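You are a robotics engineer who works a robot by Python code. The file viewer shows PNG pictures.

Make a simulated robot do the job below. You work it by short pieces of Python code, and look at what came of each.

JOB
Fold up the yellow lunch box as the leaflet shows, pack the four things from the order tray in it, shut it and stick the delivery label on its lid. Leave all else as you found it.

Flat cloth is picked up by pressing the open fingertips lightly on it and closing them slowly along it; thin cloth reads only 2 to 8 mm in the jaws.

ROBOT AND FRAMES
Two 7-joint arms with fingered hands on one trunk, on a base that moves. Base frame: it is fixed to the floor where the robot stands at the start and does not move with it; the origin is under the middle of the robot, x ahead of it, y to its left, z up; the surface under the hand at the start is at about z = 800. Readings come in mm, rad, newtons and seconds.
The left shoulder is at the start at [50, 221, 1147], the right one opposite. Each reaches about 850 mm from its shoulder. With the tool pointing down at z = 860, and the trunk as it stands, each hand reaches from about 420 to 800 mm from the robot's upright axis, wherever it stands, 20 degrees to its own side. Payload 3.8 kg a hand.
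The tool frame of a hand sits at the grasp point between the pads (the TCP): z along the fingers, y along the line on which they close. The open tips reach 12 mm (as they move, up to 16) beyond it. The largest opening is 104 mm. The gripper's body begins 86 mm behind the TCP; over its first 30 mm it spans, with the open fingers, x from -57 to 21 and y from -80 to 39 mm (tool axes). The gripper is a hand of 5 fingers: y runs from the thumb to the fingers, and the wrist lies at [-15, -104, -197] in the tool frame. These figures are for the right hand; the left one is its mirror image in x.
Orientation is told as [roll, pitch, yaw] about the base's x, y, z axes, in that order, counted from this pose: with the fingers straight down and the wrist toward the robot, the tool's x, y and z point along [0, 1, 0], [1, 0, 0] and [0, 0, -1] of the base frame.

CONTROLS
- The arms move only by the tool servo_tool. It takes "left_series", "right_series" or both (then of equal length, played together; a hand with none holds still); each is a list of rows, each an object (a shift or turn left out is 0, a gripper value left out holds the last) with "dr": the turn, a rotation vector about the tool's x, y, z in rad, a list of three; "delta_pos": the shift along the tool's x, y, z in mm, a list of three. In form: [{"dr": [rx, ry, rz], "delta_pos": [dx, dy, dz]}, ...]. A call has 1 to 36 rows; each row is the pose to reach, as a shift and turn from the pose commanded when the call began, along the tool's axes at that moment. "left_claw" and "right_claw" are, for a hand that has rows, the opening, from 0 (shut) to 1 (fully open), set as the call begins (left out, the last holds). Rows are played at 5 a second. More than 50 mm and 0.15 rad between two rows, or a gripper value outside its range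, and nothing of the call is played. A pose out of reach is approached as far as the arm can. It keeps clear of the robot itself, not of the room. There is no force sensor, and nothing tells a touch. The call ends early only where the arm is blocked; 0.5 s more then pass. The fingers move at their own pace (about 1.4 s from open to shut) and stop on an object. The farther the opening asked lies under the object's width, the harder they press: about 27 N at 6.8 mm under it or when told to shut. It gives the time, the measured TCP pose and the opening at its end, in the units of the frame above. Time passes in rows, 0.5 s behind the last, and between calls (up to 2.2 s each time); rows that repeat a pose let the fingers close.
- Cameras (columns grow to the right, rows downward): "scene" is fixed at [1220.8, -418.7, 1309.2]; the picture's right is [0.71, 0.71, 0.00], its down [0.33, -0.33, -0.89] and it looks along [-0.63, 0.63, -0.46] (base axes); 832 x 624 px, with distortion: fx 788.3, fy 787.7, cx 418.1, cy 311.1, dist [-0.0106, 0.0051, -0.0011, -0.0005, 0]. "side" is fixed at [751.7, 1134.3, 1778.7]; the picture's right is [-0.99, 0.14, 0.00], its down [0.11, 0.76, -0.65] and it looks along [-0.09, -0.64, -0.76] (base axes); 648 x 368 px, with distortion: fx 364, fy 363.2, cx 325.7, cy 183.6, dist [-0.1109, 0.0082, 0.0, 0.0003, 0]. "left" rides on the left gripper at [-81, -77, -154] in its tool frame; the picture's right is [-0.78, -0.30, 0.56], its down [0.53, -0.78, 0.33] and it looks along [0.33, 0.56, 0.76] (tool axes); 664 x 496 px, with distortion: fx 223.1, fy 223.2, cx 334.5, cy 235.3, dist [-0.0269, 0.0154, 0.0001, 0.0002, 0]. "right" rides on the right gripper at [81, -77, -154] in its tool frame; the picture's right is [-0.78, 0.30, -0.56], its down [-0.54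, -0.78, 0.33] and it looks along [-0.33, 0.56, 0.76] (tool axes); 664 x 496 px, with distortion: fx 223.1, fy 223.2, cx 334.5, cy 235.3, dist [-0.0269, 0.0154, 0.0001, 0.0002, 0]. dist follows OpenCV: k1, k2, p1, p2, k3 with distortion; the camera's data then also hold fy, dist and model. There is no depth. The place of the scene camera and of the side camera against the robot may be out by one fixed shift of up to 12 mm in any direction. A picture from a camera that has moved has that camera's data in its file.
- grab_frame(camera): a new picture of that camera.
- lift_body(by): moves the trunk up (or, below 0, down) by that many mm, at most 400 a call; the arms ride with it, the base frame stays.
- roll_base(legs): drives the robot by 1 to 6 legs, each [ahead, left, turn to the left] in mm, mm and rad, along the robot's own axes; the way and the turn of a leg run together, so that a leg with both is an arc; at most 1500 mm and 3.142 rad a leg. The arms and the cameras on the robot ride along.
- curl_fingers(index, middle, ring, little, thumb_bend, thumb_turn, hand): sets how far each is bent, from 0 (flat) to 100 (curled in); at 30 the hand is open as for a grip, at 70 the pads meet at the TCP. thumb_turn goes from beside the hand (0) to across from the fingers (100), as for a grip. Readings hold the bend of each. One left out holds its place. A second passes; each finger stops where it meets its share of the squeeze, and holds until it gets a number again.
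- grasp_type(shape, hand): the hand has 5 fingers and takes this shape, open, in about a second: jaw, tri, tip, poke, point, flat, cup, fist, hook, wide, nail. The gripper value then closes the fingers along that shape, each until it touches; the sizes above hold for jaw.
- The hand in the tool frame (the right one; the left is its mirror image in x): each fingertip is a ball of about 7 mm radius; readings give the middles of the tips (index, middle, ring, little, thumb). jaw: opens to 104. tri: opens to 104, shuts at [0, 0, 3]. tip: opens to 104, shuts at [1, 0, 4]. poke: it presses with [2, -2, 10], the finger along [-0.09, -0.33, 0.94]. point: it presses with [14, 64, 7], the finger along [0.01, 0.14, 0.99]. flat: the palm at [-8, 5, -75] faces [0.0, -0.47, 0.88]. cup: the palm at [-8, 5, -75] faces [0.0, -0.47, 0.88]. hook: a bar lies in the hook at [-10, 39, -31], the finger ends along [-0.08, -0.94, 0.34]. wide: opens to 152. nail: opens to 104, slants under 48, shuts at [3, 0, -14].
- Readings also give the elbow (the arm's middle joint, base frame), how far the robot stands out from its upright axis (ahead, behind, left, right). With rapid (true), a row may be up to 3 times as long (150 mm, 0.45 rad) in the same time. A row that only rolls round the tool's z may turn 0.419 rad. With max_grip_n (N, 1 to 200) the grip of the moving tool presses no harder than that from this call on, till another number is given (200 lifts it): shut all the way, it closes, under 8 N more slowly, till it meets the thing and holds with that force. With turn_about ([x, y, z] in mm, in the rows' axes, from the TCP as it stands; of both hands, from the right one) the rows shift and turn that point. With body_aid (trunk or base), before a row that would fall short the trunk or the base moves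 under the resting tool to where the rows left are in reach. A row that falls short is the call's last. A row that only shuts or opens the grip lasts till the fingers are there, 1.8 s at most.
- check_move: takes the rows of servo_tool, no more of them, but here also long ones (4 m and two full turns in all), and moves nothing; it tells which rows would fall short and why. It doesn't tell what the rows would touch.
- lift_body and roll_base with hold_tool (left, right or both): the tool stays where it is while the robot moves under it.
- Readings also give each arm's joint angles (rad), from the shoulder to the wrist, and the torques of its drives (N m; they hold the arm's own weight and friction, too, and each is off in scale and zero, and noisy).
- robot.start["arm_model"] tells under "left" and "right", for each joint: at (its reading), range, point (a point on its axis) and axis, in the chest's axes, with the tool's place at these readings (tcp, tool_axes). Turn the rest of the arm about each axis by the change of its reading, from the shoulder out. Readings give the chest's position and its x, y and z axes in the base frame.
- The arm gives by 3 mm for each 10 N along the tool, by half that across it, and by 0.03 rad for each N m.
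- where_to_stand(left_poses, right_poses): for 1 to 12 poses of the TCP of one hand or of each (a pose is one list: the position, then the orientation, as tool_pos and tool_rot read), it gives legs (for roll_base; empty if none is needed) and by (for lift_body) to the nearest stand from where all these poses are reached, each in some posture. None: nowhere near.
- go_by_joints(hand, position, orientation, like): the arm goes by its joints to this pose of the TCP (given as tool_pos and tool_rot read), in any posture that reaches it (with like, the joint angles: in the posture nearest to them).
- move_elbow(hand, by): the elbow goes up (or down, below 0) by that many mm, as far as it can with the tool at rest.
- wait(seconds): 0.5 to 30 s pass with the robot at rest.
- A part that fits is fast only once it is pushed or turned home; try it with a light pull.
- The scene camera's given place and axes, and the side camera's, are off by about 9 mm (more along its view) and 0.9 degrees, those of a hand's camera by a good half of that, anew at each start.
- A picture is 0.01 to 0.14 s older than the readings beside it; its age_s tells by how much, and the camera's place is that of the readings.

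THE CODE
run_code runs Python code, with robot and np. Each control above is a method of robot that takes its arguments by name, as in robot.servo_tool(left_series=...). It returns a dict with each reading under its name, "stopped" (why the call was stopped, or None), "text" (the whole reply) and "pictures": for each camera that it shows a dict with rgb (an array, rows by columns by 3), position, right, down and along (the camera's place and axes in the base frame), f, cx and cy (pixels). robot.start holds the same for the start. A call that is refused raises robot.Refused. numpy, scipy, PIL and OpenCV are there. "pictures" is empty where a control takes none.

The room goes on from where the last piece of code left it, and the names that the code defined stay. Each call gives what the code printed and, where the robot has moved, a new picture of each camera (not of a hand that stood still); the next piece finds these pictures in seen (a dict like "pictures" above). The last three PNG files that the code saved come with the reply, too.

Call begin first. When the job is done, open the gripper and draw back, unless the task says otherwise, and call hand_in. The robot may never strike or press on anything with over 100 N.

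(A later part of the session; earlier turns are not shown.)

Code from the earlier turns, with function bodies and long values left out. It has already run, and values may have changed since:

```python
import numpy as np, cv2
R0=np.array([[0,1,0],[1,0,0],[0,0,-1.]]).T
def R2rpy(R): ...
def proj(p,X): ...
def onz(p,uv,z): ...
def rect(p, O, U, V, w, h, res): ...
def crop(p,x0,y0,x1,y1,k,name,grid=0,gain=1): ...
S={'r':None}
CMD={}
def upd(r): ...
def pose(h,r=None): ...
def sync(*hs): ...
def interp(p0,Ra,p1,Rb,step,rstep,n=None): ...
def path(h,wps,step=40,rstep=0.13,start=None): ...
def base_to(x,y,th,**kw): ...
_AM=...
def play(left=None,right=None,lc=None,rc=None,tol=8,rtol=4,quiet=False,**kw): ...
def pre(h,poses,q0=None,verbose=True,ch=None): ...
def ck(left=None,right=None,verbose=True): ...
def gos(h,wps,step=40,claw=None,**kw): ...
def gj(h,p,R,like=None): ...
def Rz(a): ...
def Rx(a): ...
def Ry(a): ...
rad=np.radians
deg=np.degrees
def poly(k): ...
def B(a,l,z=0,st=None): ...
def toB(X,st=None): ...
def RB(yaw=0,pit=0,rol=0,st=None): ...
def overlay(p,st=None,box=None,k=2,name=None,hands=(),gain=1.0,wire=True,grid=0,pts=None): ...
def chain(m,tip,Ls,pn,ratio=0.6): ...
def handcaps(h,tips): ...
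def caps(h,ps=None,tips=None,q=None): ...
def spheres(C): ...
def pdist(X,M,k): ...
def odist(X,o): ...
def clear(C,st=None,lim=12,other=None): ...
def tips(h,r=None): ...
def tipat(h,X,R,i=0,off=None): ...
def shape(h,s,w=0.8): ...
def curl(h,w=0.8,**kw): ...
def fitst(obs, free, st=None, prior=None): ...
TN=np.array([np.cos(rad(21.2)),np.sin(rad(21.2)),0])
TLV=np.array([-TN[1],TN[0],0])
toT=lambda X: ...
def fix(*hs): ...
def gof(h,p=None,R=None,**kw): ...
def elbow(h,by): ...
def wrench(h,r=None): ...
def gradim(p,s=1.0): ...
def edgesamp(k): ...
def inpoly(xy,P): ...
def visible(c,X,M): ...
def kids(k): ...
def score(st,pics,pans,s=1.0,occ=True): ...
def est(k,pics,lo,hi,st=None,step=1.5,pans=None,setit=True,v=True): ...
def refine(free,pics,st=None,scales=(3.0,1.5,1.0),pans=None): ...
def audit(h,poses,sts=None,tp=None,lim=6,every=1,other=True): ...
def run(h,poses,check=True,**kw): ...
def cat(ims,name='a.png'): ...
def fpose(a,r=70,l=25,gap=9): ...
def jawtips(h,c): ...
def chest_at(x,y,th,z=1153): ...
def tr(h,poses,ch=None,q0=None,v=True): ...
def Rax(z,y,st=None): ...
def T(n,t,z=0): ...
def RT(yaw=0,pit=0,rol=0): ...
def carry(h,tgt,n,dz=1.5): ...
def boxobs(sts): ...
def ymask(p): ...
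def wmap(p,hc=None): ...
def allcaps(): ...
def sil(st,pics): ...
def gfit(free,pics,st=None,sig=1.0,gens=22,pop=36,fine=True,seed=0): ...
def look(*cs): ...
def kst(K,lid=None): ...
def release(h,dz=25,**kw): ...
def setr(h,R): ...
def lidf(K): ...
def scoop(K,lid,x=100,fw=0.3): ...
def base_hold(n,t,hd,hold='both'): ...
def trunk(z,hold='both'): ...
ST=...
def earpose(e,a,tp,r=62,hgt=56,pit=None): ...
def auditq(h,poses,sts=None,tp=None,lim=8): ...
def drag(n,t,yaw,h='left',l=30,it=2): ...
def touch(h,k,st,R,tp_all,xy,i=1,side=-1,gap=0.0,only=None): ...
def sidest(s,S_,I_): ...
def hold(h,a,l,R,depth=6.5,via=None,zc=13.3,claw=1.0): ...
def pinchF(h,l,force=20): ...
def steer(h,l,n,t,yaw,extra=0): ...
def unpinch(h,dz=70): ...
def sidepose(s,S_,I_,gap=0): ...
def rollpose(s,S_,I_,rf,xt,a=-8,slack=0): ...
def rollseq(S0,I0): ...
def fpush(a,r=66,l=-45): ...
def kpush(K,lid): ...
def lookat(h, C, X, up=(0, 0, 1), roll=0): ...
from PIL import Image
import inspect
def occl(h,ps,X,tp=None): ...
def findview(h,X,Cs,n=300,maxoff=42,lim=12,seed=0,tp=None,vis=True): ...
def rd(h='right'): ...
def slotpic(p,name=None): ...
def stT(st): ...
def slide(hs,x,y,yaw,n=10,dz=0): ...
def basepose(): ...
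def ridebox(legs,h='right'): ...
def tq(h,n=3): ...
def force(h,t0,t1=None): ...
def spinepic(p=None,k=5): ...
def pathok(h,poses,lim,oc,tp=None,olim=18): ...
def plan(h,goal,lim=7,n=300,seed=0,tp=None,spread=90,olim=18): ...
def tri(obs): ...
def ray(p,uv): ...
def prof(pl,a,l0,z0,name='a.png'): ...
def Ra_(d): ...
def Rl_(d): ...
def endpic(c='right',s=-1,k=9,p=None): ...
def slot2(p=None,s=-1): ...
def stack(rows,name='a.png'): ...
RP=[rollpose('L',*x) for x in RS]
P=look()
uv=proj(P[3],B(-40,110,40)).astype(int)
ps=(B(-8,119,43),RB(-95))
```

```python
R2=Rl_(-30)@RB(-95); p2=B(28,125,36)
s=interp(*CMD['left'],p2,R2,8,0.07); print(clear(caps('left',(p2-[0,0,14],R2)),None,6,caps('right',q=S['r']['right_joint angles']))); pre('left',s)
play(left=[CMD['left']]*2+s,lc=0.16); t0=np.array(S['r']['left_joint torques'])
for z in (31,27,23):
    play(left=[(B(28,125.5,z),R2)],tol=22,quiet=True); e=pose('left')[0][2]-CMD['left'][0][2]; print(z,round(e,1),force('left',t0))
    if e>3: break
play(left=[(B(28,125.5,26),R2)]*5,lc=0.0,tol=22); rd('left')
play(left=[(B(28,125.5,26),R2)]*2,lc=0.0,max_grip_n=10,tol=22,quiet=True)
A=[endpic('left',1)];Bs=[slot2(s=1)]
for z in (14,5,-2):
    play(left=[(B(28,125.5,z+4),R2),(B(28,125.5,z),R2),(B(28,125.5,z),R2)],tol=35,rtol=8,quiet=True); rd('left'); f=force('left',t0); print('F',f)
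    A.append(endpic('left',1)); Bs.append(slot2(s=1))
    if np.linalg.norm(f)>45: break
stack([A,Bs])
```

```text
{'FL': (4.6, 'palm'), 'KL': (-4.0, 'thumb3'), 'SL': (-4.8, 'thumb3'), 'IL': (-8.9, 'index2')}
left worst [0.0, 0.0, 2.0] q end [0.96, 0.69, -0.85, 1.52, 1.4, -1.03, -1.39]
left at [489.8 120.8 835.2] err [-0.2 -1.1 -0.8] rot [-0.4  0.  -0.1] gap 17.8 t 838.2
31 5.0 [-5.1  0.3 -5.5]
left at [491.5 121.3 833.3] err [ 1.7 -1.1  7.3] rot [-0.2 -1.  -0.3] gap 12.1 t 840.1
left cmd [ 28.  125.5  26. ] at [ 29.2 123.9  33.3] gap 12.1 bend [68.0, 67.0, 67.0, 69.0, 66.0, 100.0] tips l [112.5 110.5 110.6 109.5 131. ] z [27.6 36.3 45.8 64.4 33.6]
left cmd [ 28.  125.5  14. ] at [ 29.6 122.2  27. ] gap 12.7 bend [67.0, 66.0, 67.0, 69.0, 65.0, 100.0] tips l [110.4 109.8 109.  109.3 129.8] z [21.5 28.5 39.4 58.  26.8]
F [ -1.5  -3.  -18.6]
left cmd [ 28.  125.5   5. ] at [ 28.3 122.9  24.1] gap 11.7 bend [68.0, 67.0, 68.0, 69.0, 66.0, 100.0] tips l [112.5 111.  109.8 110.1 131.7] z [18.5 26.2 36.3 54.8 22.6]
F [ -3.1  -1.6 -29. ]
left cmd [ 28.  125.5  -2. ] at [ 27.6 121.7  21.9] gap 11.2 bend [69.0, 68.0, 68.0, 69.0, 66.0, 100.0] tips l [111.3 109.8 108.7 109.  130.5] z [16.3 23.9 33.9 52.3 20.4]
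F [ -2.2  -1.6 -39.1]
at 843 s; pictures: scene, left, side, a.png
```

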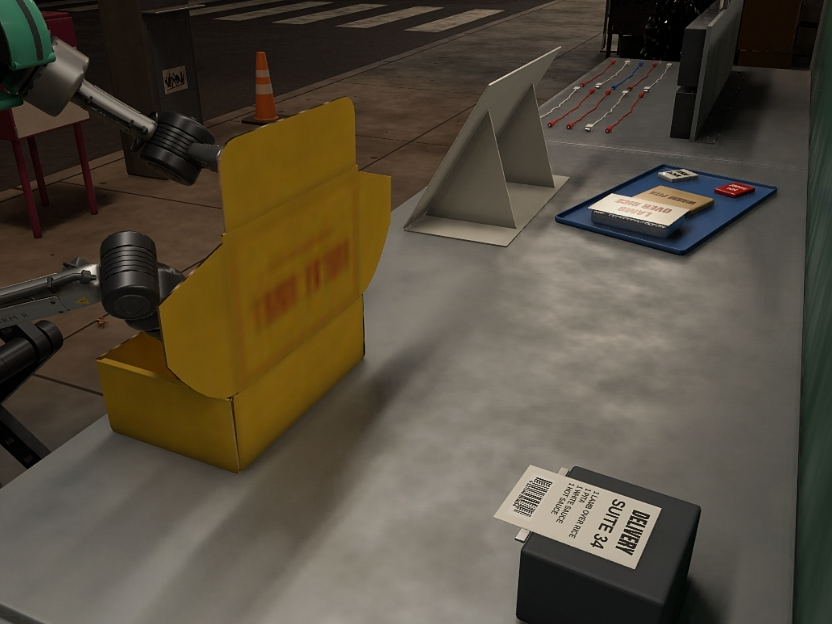

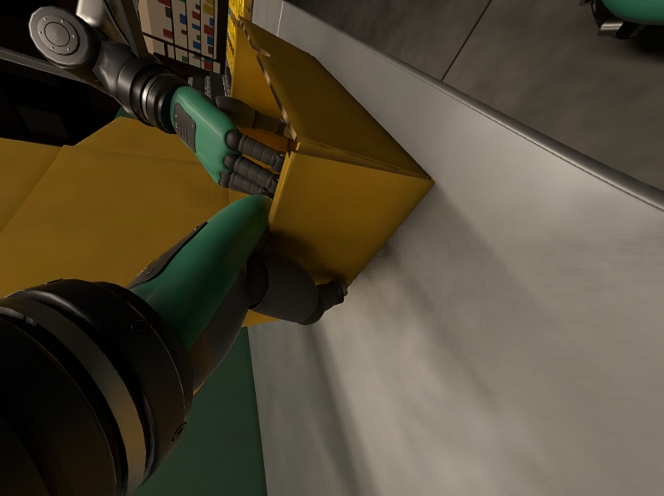

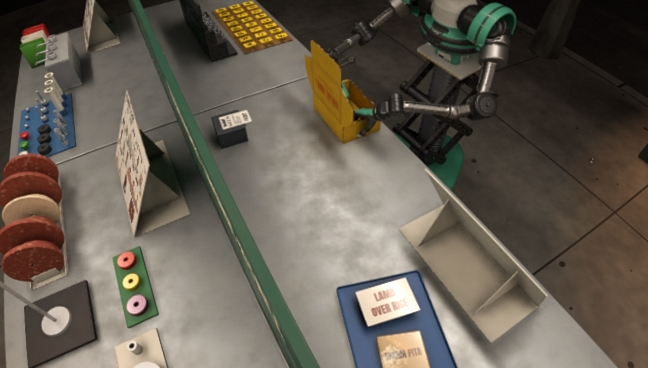

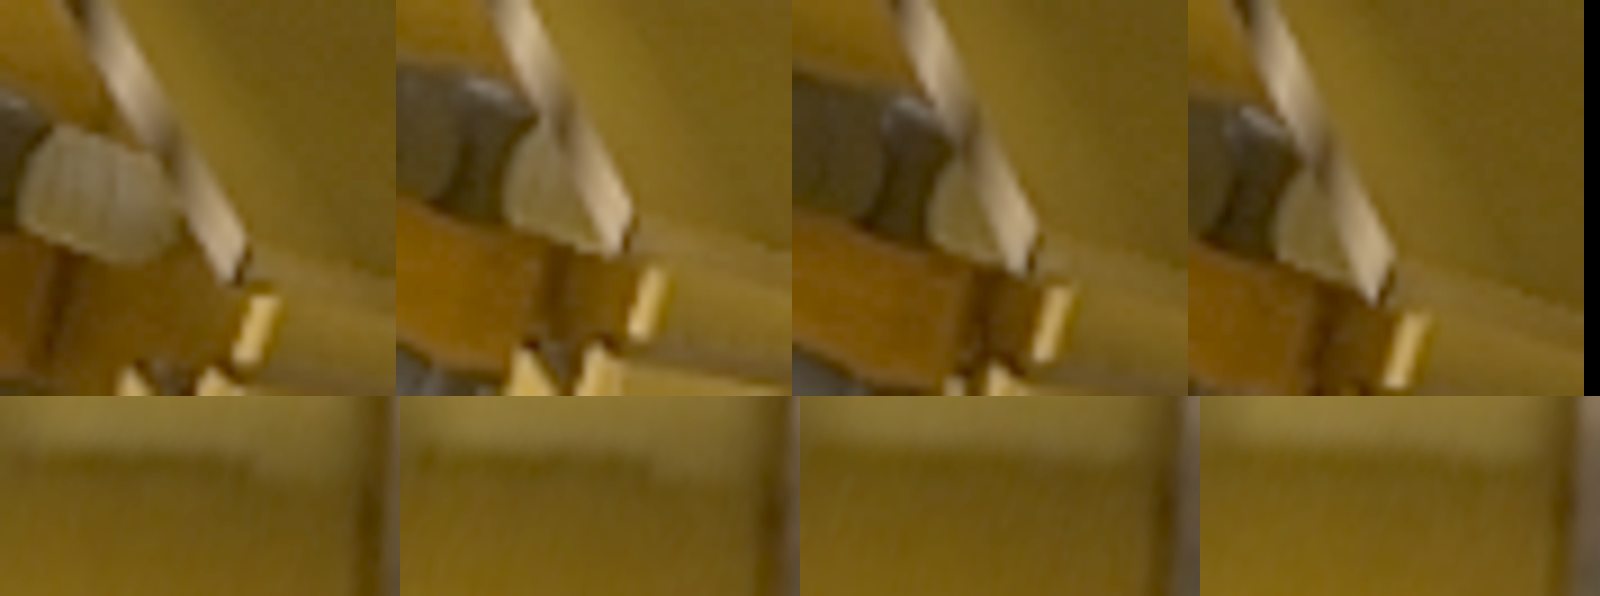

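```python
play(left=[(B(28,124,z),R2) for z in (4,10,16,21,24)],tol=35,rtol=8,quiet=True)
play(left=[(B(28,123,z),R2) for z in (24,24,24,28,34)],lc=0.35,max_grip_n=200,quiet=True)
play(left=[CMD['left']]*2+path('left',[(B(5,124,75),R2),(B(-20,126,130),R2),(B(-20,135,150),RB(-85))],25),lc=0.55)
ST.update(SL=90,IL=180,FL=90,KL=90,FR=90,KR=90)
P=look(); gfit(['x','y','yaw'],P,sig=1.0,gens=12,fine=False); refine(['x','y','yaw','F','K','lid','T','DR','DL'],P,scales=(1.5,1.0))
cat([overlay(P[3],ST,[220,0,560,250],2.5,gain=1.5,wire=False),overlay(P[2],ST,None,1.5,gain=1.5)])
```

```text
left at [441.3 112.  949.7] err [-0.4 -1.5 -0.3] rot [-0.1 -0.4  0.2] gap 57.6 t 849.3
gfit {'x': 516.9, 'y': -6.9, 'yaw': 19.9}
fit {'x': 515.4, 'y': -3.9, 'yaw': 19.0, 'F': 88.0, 'K': 88.5, 'lid': 0.6, 'T': 0, 'DR': 4.0, 'DL': 2.8} score 699
at 849 s; pictures: scene, left, side, a.png
```

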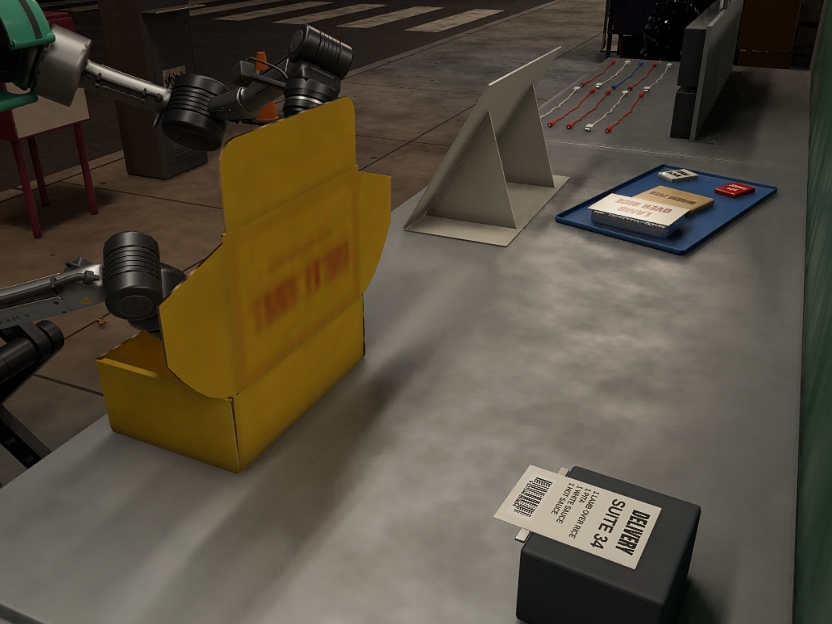

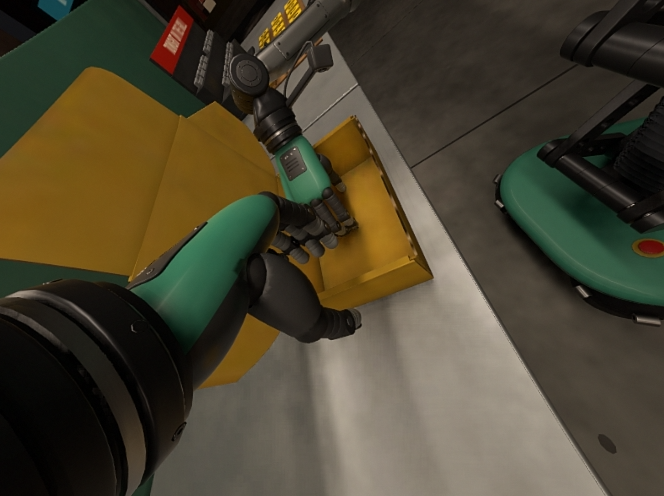

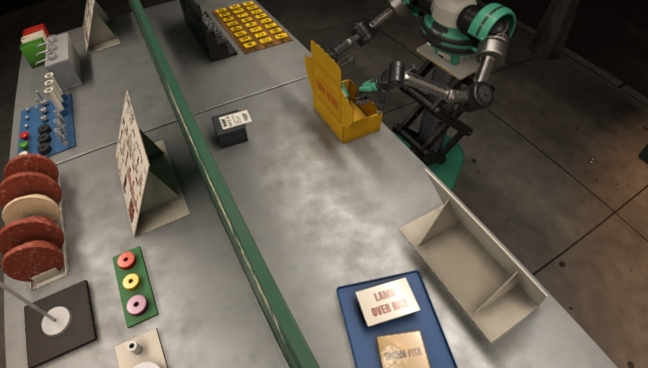

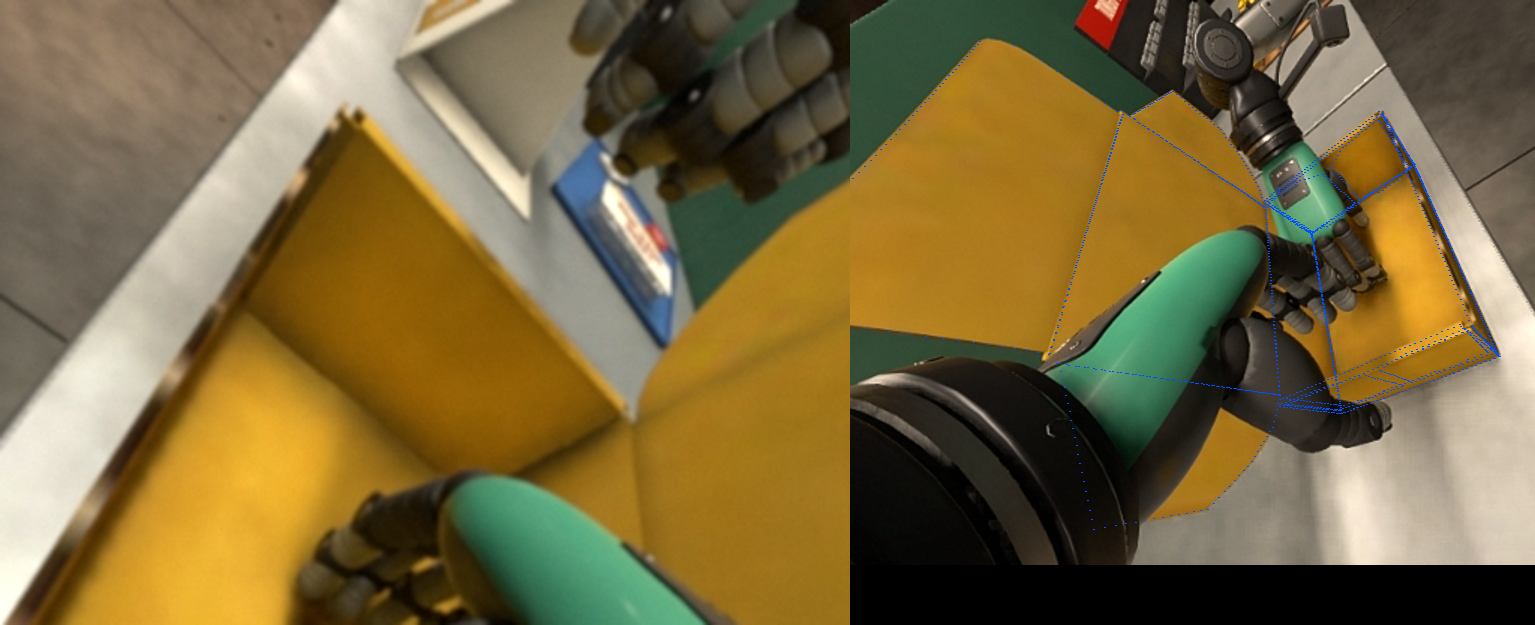

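```python
release('right',dz=40); gos('right',[(B(0,-42,140),None),(B(-40,-90,210),None)],quiet=True)
P=look(); refine(['x','y','yaw','F','K','lid','T','DR','DL'],P,scales=(1.5,1.0))
crop(P[0],545,150,790,265,6,'a.png',grid=20,gain=1.5)
crop(P[1],320,250,480,368,7,'b.png',grid=20,gain=1.2)
```

```text
fit {'x': 514.9, 'y': -6.4, 'yaw': 19.0, 'F': 88.8, 'K': 88.2, 'lid': 0.6, 'T': 0, 'DR': 2.4, 'DL': 0.8} score 653
at 852 s; pictures: scene, right, side, a.png, b.png
```

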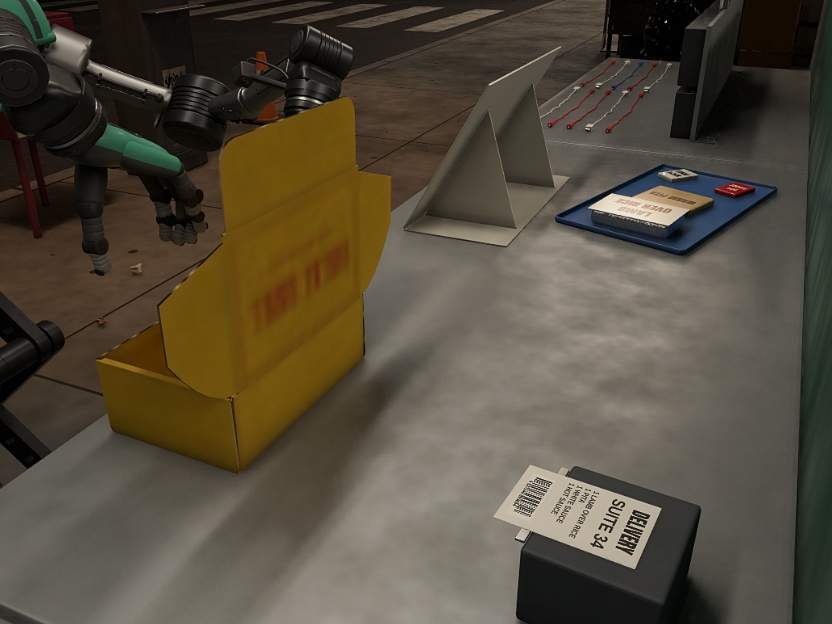

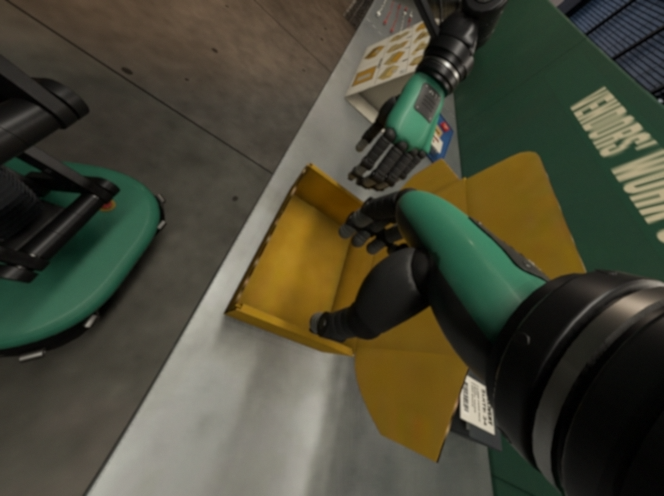

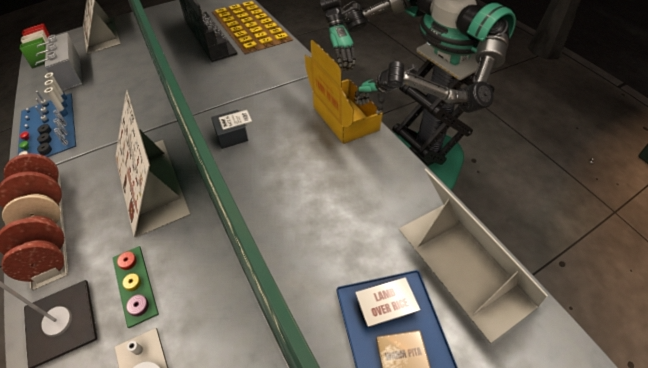

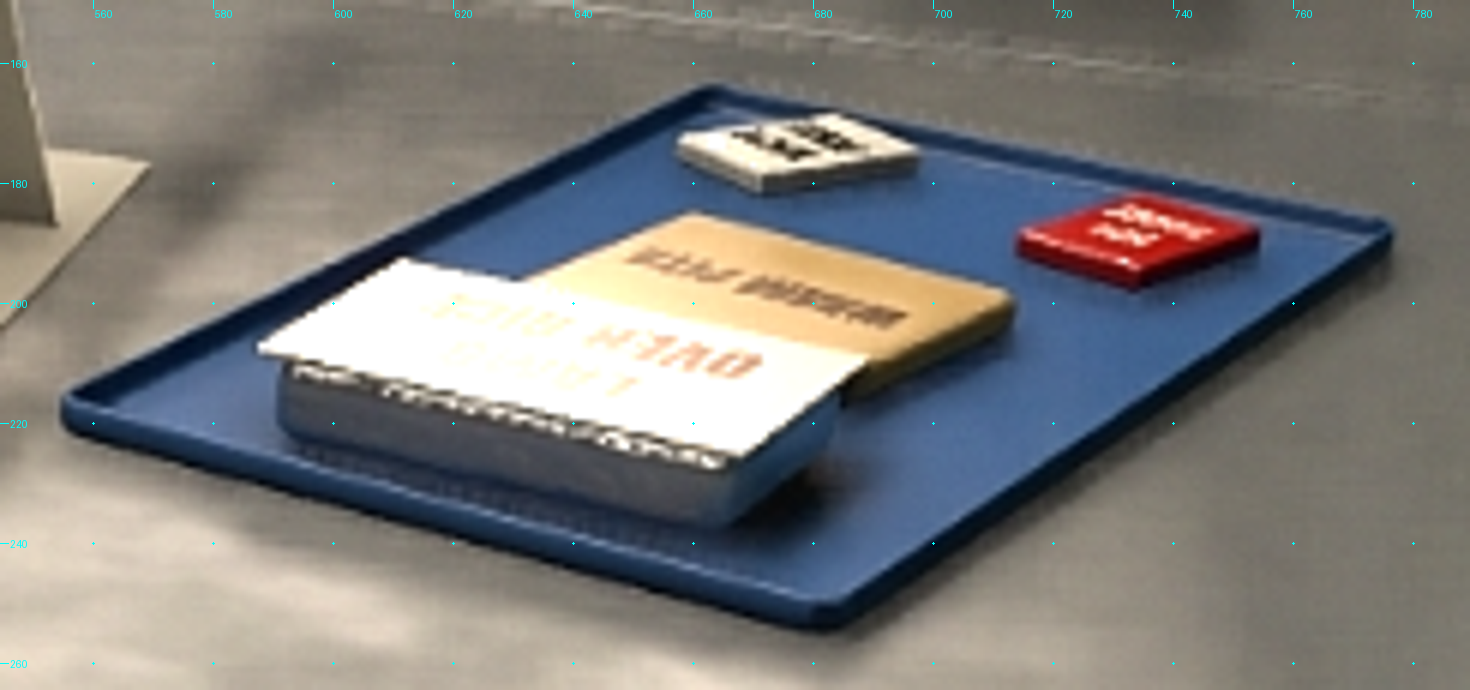

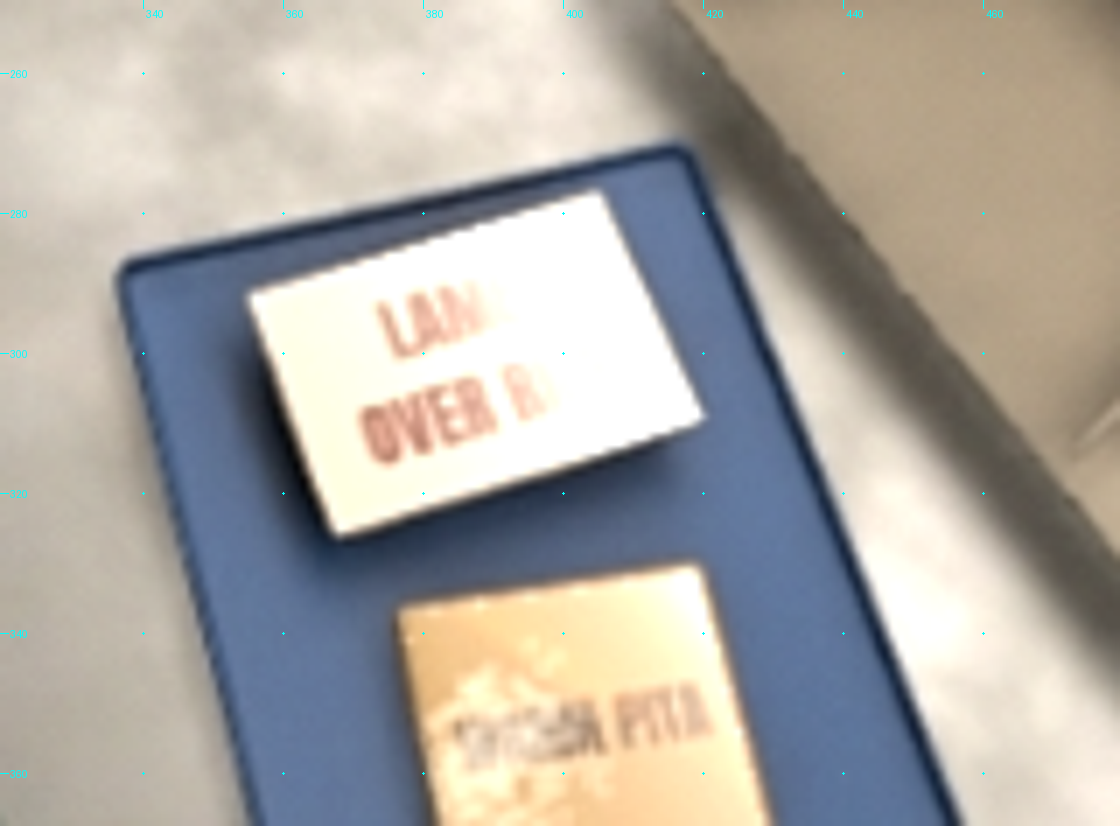

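View /workdir/runs/start0/leaf.png

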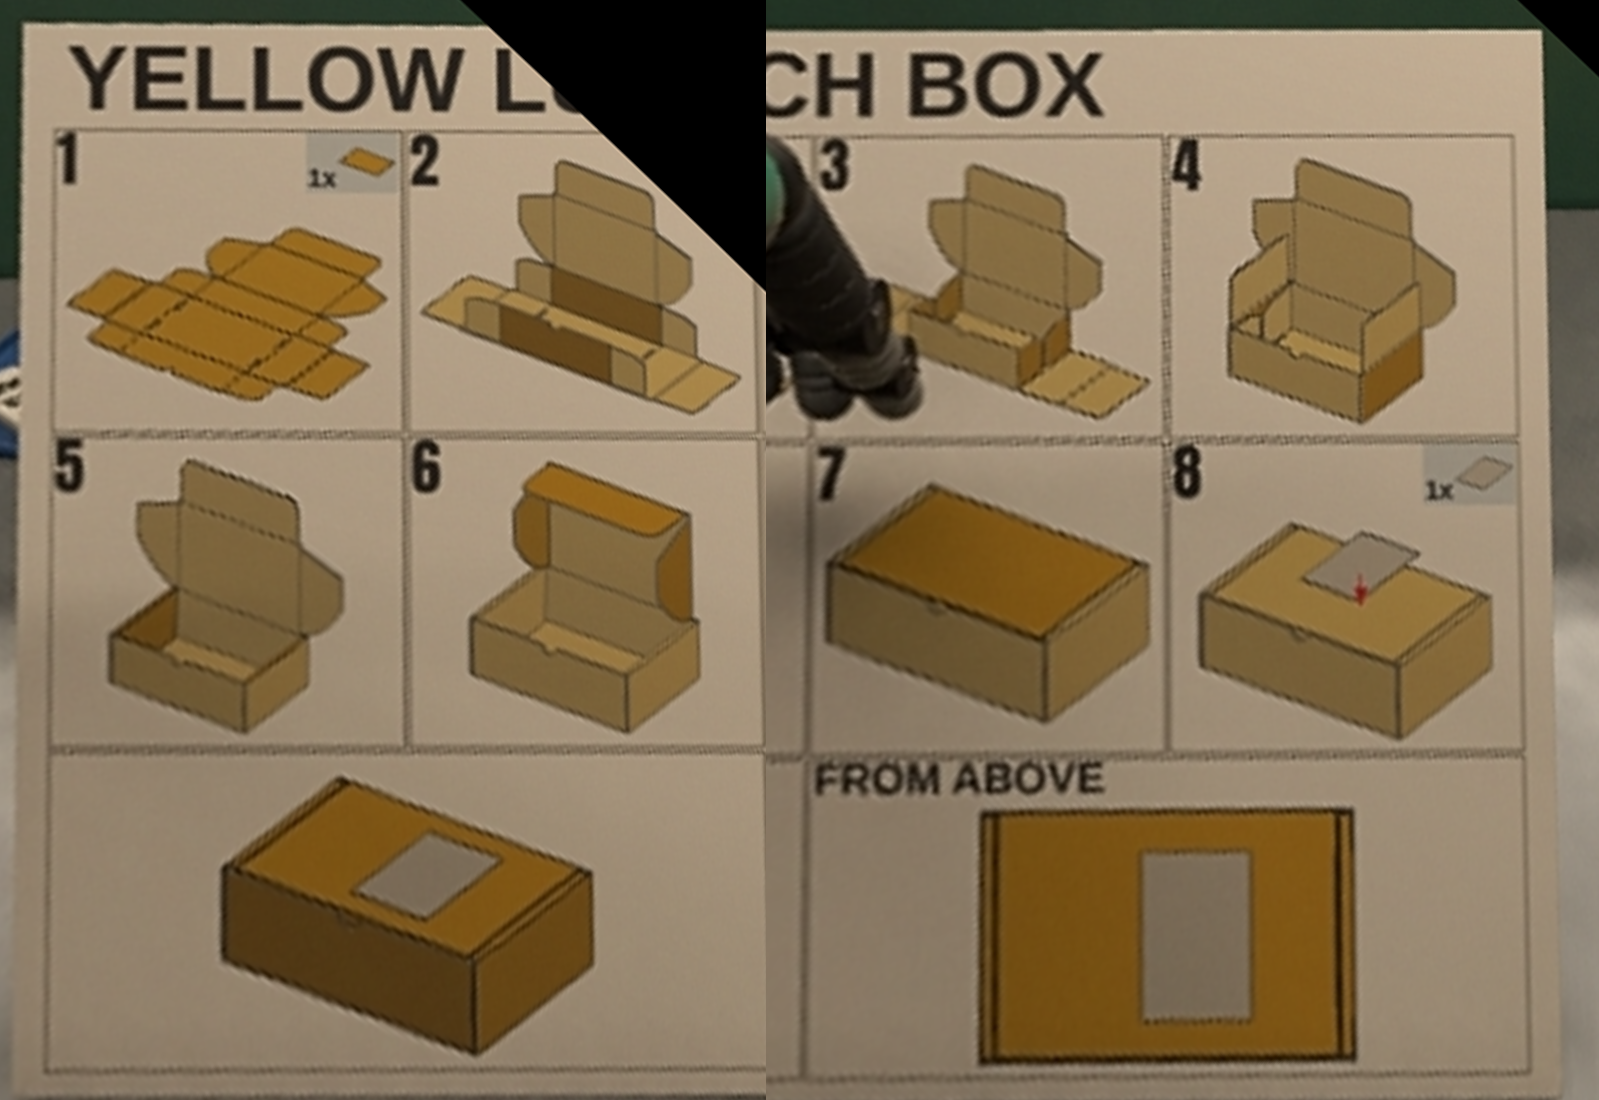

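```python
sc=lambda x,y:(545+x/6-.5,150+y/6-.5); sd=lambda x,y:(320+x/7-.5,250+y/7-.5)
print('lamb')
for a,b in [((257,347),(602,188)),((742,455),(246,291)),((869,357),(335,540)),((401,257),(706,416))]:
    X,e=tri([(P[0],sc(*a)),(P[1],sd(*b))]); print(toT(X),e)
print('tray')
for a,b in [((58,402),(692,143)),((830,607),(115,264))]:
    X,e=tri([(P[0],sc(*a)),(P[1],sd(*b))]); print(toT(X),e)
print([toT(x) for x in onz(P[0],[sc(708,86),sc(1395,222)],814)])
for z in (818,824):
  print(z,'pita',[toT(x)[:2] for x in onz(P[0],[sc(692,212),sc(1018,292)],z)],[toT(x)[:2] for x in onz(P[1],[sd(397,607),sd(702,563)],z)])
print('white',[toT(x)[:2] for x in onz(P[0],[sc(677,138),sc(762,178),sc(920,152),sc(832,113)],817)])
print('red',[toT(x)[:2] for x in onz(P[0],[sc(1017,233),sc(1133,270),sc(1260,227),sc(1143,192)],817)])
def topT(p,z,n0=620,n1=1000,t0=420,t1=1000,res=0.7):
    return Image.fromarray(np.clip(rect(p,T(n1,t1,0)*[1,1,0]+[0,0,z],-TLV,-TN,t1-t0,n1-n0,res)*1.3,0,255).astype(np.uint8))
cat([topT(P[0],817),topT(P[1],817)])
```

```text
lamb
[709.3 510.9 833. ] [1.1, 1.1]
[855.1 475.8 832.9] [0.3, 0.3]
[877.8 575.4 832. ] [1.2, 1.2]
[731.9 607.9 833.8] [0.5, 0.5]
tray
[652.9 506.2 808.7] [0.4, 0.4]
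[888.1 431.8 809.6] [0.5, 0.5]
[array([782.7, 903.6, 814. ]), array([1014.4,  835.4,  814. ])]
818 pita [array([802. , 740.1]), array([908.5, 698.9])] [array([869.4, 604.9]), array([761.6, 649.6])]
824 pita [array([804.2, 720.8]), array([909.4, 680.1])] [array([871. , 606.1]), array([763.8, 650.5])]
white [array([783.8, 825. ]), array([817.3, 790.3]), array([862.5, 842. ]), array([828.8, 876.9])]
red [array([902. , 763.4]), array([939.6, 739.2]), array([974. , 801.9]), array([936. , 825.7])]
at 852 s; pictures: a.png
```

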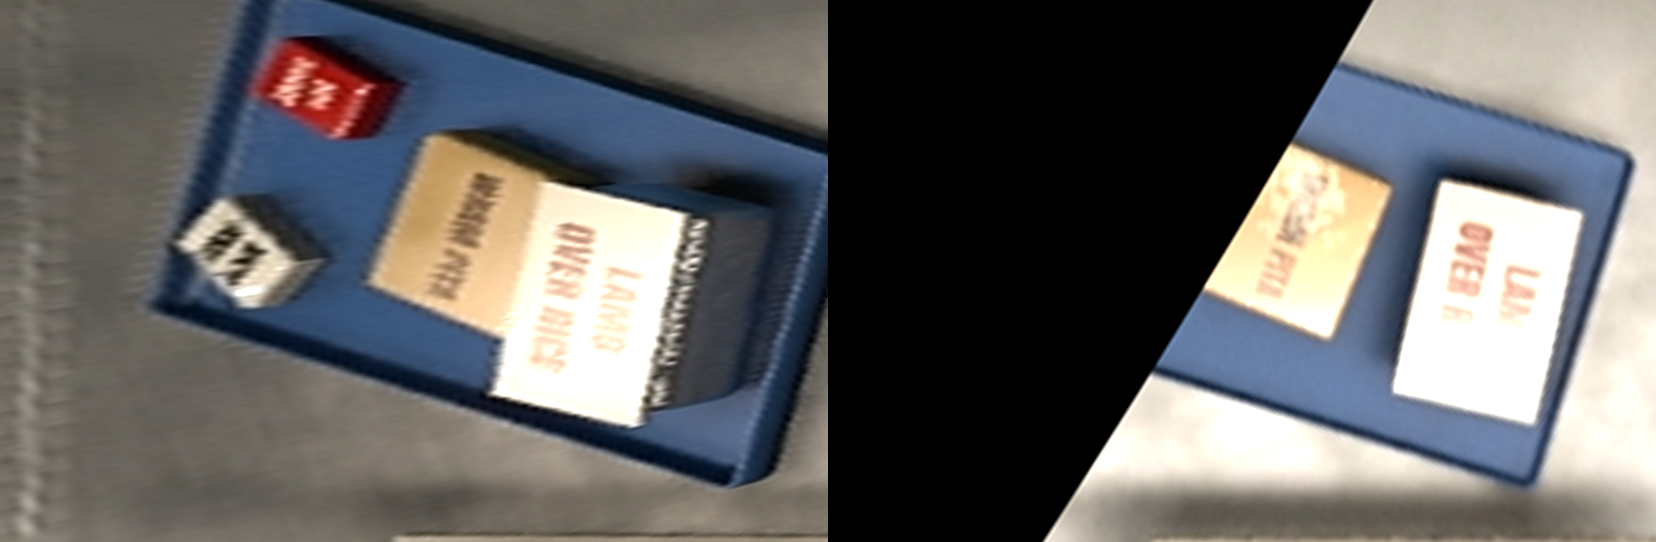

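View /workdir/runs/start0/floor.png

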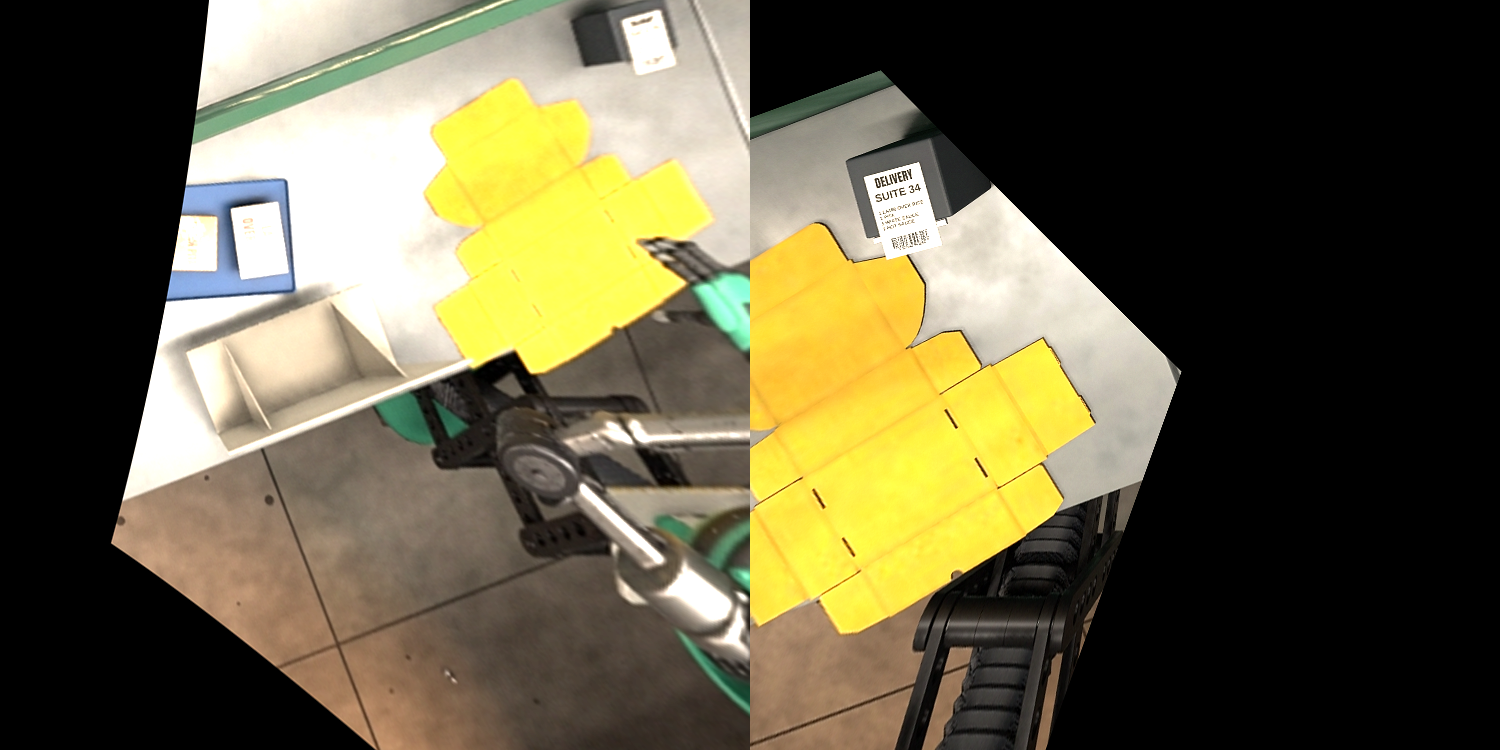

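```python
IT={'lamb':dict(c=(793.5,542.5),ang=-13.1,L=150,W=102,top=833),'pita':dict(c=(836,674),ang=-22,L=116,W=100,top=820),'white':dict(c=(823,833.5),ang=49,L=69,W=48,top=816),'red':dict(c=(938,783),ang=61,L=71,W=45,top=816)}
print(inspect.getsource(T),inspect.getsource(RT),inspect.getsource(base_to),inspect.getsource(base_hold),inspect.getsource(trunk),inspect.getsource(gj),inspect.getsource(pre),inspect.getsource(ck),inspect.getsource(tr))
def wts(h,poses):
    r=robot.where_to_stand(**{h+'_poses':[[float(v) for v in np.r_[p,R2rpy(R)]] for p,R in poses]}); return r
for h,nm,yw,pit in [('right','lamb',77,0),('left','lamb',77,0),('right','pita',68,0),('left','red',-29,0),('right','red',-29,0),('left','red',-29,-30)]:
    it=IT[nm]; r=wts(h,[(T(*it['c'],815),RT(yw,pit))]); 
    lg=r.get('legs'); print(h,nm,yw,pit,{k:r[k] for k in r if k in('legs','by')},r['text'][:300] if h=='right' and nm=='lamb' else '')
print(S['r']['robot x, y, heading'])
```

```text
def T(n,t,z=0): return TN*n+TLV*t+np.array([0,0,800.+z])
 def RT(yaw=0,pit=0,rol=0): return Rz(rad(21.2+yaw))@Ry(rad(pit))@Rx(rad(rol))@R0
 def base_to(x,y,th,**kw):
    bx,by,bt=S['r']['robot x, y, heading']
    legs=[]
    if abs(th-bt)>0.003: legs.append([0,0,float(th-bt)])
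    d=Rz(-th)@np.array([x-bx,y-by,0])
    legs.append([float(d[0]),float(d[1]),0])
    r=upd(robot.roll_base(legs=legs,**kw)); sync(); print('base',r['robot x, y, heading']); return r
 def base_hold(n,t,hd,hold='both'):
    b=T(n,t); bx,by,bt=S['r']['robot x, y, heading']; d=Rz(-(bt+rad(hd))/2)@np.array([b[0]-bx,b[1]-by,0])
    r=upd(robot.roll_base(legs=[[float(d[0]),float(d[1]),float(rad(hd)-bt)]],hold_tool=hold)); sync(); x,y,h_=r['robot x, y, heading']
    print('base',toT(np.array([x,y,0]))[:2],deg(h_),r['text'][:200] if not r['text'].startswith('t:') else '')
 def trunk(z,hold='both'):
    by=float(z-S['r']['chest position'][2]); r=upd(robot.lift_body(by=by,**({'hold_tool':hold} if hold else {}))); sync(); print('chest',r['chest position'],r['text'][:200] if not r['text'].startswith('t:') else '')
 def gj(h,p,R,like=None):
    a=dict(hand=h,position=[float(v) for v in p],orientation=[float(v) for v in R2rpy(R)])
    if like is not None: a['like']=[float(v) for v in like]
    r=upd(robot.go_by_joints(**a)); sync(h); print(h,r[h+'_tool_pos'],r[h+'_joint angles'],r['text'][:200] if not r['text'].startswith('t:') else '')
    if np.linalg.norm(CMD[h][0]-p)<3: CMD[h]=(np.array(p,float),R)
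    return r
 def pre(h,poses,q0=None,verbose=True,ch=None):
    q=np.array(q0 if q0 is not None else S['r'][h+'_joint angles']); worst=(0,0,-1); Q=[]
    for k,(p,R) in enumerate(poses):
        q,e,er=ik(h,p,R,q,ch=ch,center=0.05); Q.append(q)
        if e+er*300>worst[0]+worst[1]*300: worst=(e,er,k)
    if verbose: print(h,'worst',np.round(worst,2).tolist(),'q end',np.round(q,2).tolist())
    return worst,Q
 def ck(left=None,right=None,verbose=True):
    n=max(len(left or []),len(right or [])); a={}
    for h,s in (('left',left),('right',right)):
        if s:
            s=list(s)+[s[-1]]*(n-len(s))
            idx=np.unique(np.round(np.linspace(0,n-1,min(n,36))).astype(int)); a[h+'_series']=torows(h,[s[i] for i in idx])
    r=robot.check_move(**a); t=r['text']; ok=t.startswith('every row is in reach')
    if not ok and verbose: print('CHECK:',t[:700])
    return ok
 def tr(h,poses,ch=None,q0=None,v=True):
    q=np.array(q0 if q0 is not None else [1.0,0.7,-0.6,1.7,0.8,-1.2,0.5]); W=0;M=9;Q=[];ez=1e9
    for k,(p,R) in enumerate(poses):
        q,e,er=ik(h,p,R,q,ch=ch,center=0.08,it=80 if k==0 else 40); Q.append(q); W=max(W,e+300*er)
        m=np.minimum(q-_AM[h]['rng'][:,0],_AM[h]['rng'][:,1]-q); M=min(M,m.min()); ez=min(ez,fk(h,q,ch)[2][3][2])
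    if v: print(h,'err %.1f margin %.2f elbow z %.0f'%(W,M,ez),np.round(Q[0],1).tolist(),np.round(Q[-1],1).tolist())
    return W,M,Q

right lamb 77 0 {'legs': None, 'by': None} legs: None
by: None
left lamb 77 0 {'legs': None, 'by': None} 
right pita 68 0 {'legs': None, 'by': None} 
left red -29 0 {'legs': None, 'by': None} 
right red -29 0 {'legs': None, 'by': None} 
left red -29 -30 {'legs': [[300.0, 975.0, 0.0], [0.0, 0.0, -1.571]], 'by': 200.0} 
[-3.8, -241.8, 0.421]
at 852 s; pictures: scene, side
```

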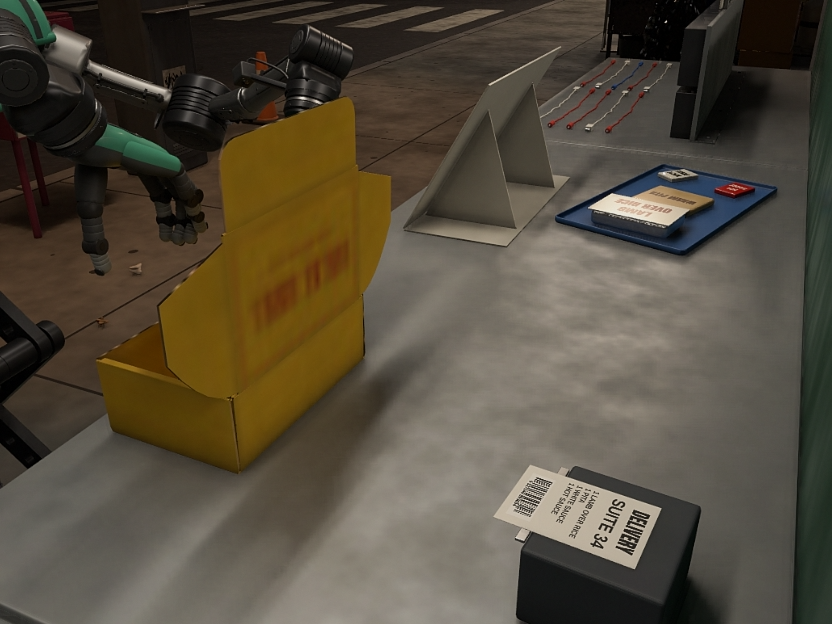

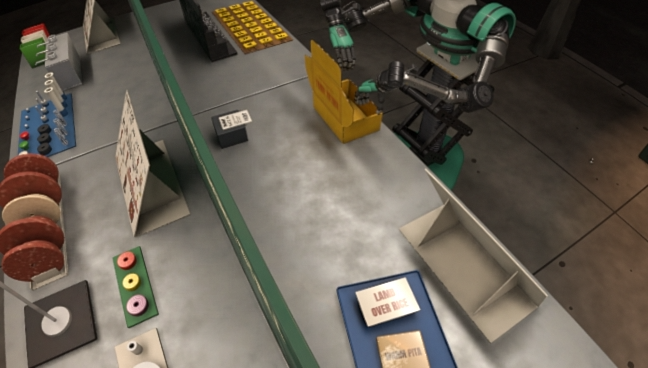

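```python
def standof(r):
    if r.get('legs') is None: return None
    x,y,th=S['r']['robot x, y, heading']
    for a,l,t in r['legs']:
        d=Rz(th+t/2)@np.array([a,l,0]); x+=d[0];y+=d[1];th+=t
    return toT(np.array([x,y,0]))[:2].round(),round(deg(th)-21.2),r['by']
for h,nm,yw,pit in [('right','lamb',77,0),('left','lamb',77,0),('right','pita',68,0),('left','pita',68,0),('left','red',-29,0),('right','red',-29,0),('left','red',-29,-30),('left','red',61,-20),('left','white',-41,0)]:
    it=IT[nm]; r=wts(h,[(T(*it['c'],15),RT(yw,pit))]); print(h,nm,yw,pit,standof(r))
print(S['r']['stands out'])
print(_AM['right']['pt'],_AM['right']['tcp'])
```

```text
right lamb 77 0 (array([253., 394.]), 3, -100.0)
left lamb 77 0 (array([193.,  91.]), 3, -100.0)
right pita 68 0 (array([249., 469.]), 18, -100.0)
left pita 68 0 (array([264., 170.]), 3, -100.0)
left red -29 0 (array([249., 469.]), -12, -100.0)
right red -29 0 (array([238., 694.]), 33, -100.0)
left red -29 -30 (array([249., 469.]), 3, -100.0)
left red 61 -20 (array([261., 244.]), -12, -100.0)
left white -41 0 (array([249., 469.]), 3, -100.0)
[614.0, 364.0, 443.0, 419.0]
[[  39.6 -152.1    0.2]
 [  39.6 -221.1    0.2]
 [ 106.4 -277.2   -8.6]
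 [ 279.1 -390.5  -12.1]
 [ 342.3 -327.2   50.3]
 [ 421.1 -163.5  179.6]
 [ 460.1 -163.4  140.7]] [ 552.2 -148.4   -1.1]
at 852 s; pictures: scene, side
```

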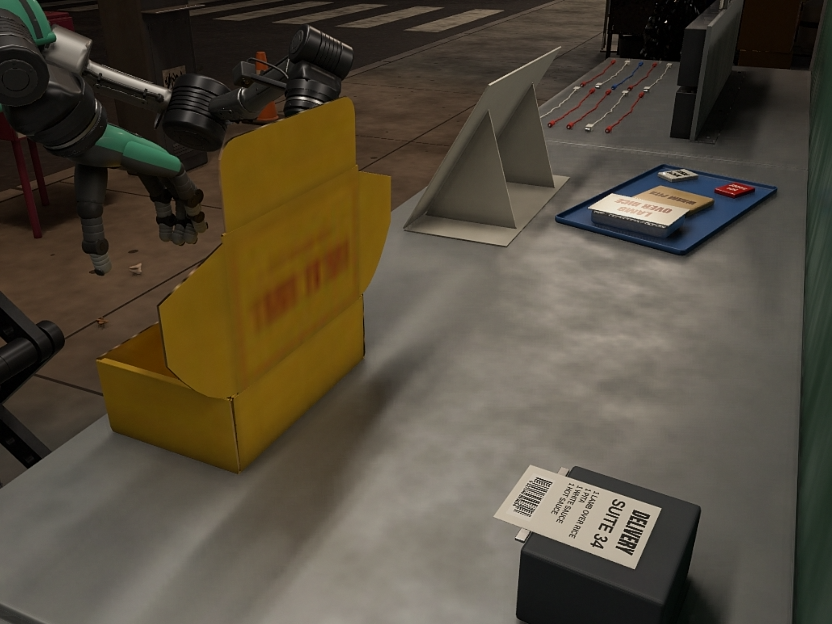

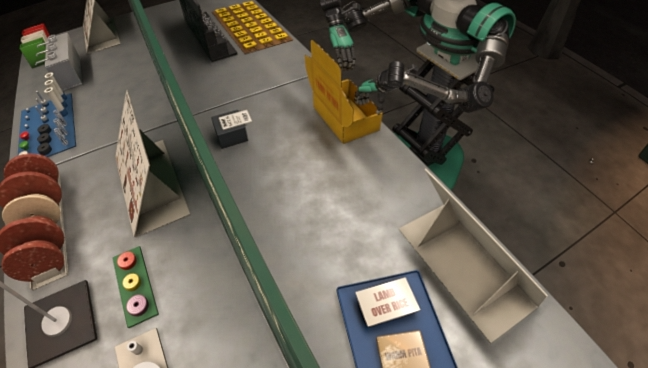

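```python
def bpose(): return S['r']['robot x, y, heading']
def bT(): x,y,th=bpose(); return toT(np.array([x,y,0]))[:2],deg(th)-21.2
def Rb(a,l,z):  # point in robot frame
    x,y,th=bpose(); return np.array([x,y,0])+Rz(th)@np.array([a,l,z],float)
def toR(X):
    x,y,th=bpose(); return (np.asarray(X,float)-[x,y,0])@Rz(th)
def RR(yaw=0,pit=0,rol=0): return Rz(bpose()[2]+rad(yaw))@Ry(rad(pit))@Rx(rad(rol))@R0
def driveT(n,t,hd=0):
    b=T(n,t); r=base_to(b[0],b[1],rad(21.2+hd)); print(bT(), r['stopped']); return r
gos('left',[(B(-40,135,210),None)],quiet=True)
upd(robot.roll_base(legs=[[-250,0,0]])); sync()
driveT(-340,100,0)
print(toR(CMD['left'][0]),toR(CMD['right'][0]))
Vb=findview('left',Rb(120,0,700),[Rb(a,l,z) for a in (300,380) for l in (420,480) for z in (850,900)],n=1500,maxoff=35)
```

```text
base [-354.5, -27.6, 0.369]
(array([-340.5,  102.5]), np.float64(-0.057857359672620845)) None
[ 539.6  138.8 1011. ] [ 518.4  -83.8 1009.9]
498 C [-544.8  693.9   50. ] tcp [-665.8  614.   -75.7] off 32 q [ 0.7  1.1 -1.3  1.3  2.1 -1.9 -1.3]
500 C [-544.8  693.9   50. ] tcp [-650.8  589.1  -70.8] off 22 q [ 0.5  1.  -1.   1.2  2.1 -1.9 -1.2]
500 C [-544.8  693.9   50. ] tcp [-652.8  606.7  -82.5] off 31 q [ 0.7  1.  -1.2  1.4  2.  -1.9 -1.6]
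500 C [-544.8  693.9   50. ] tcp [-626.7  571.5  -73. ] off 17 q [ 0.5  1.  -0.9  1.3  2.1 -1.9 -1.4]
500 C [-544.8  693.9   50. ] tcp [-691.5  608.1  -39.1] off 30 q [ 0.6  1.1 -1.3  1.3  2.3 -1.9 -0.8]
at 859 s; pictures: scene, right, left, side
```

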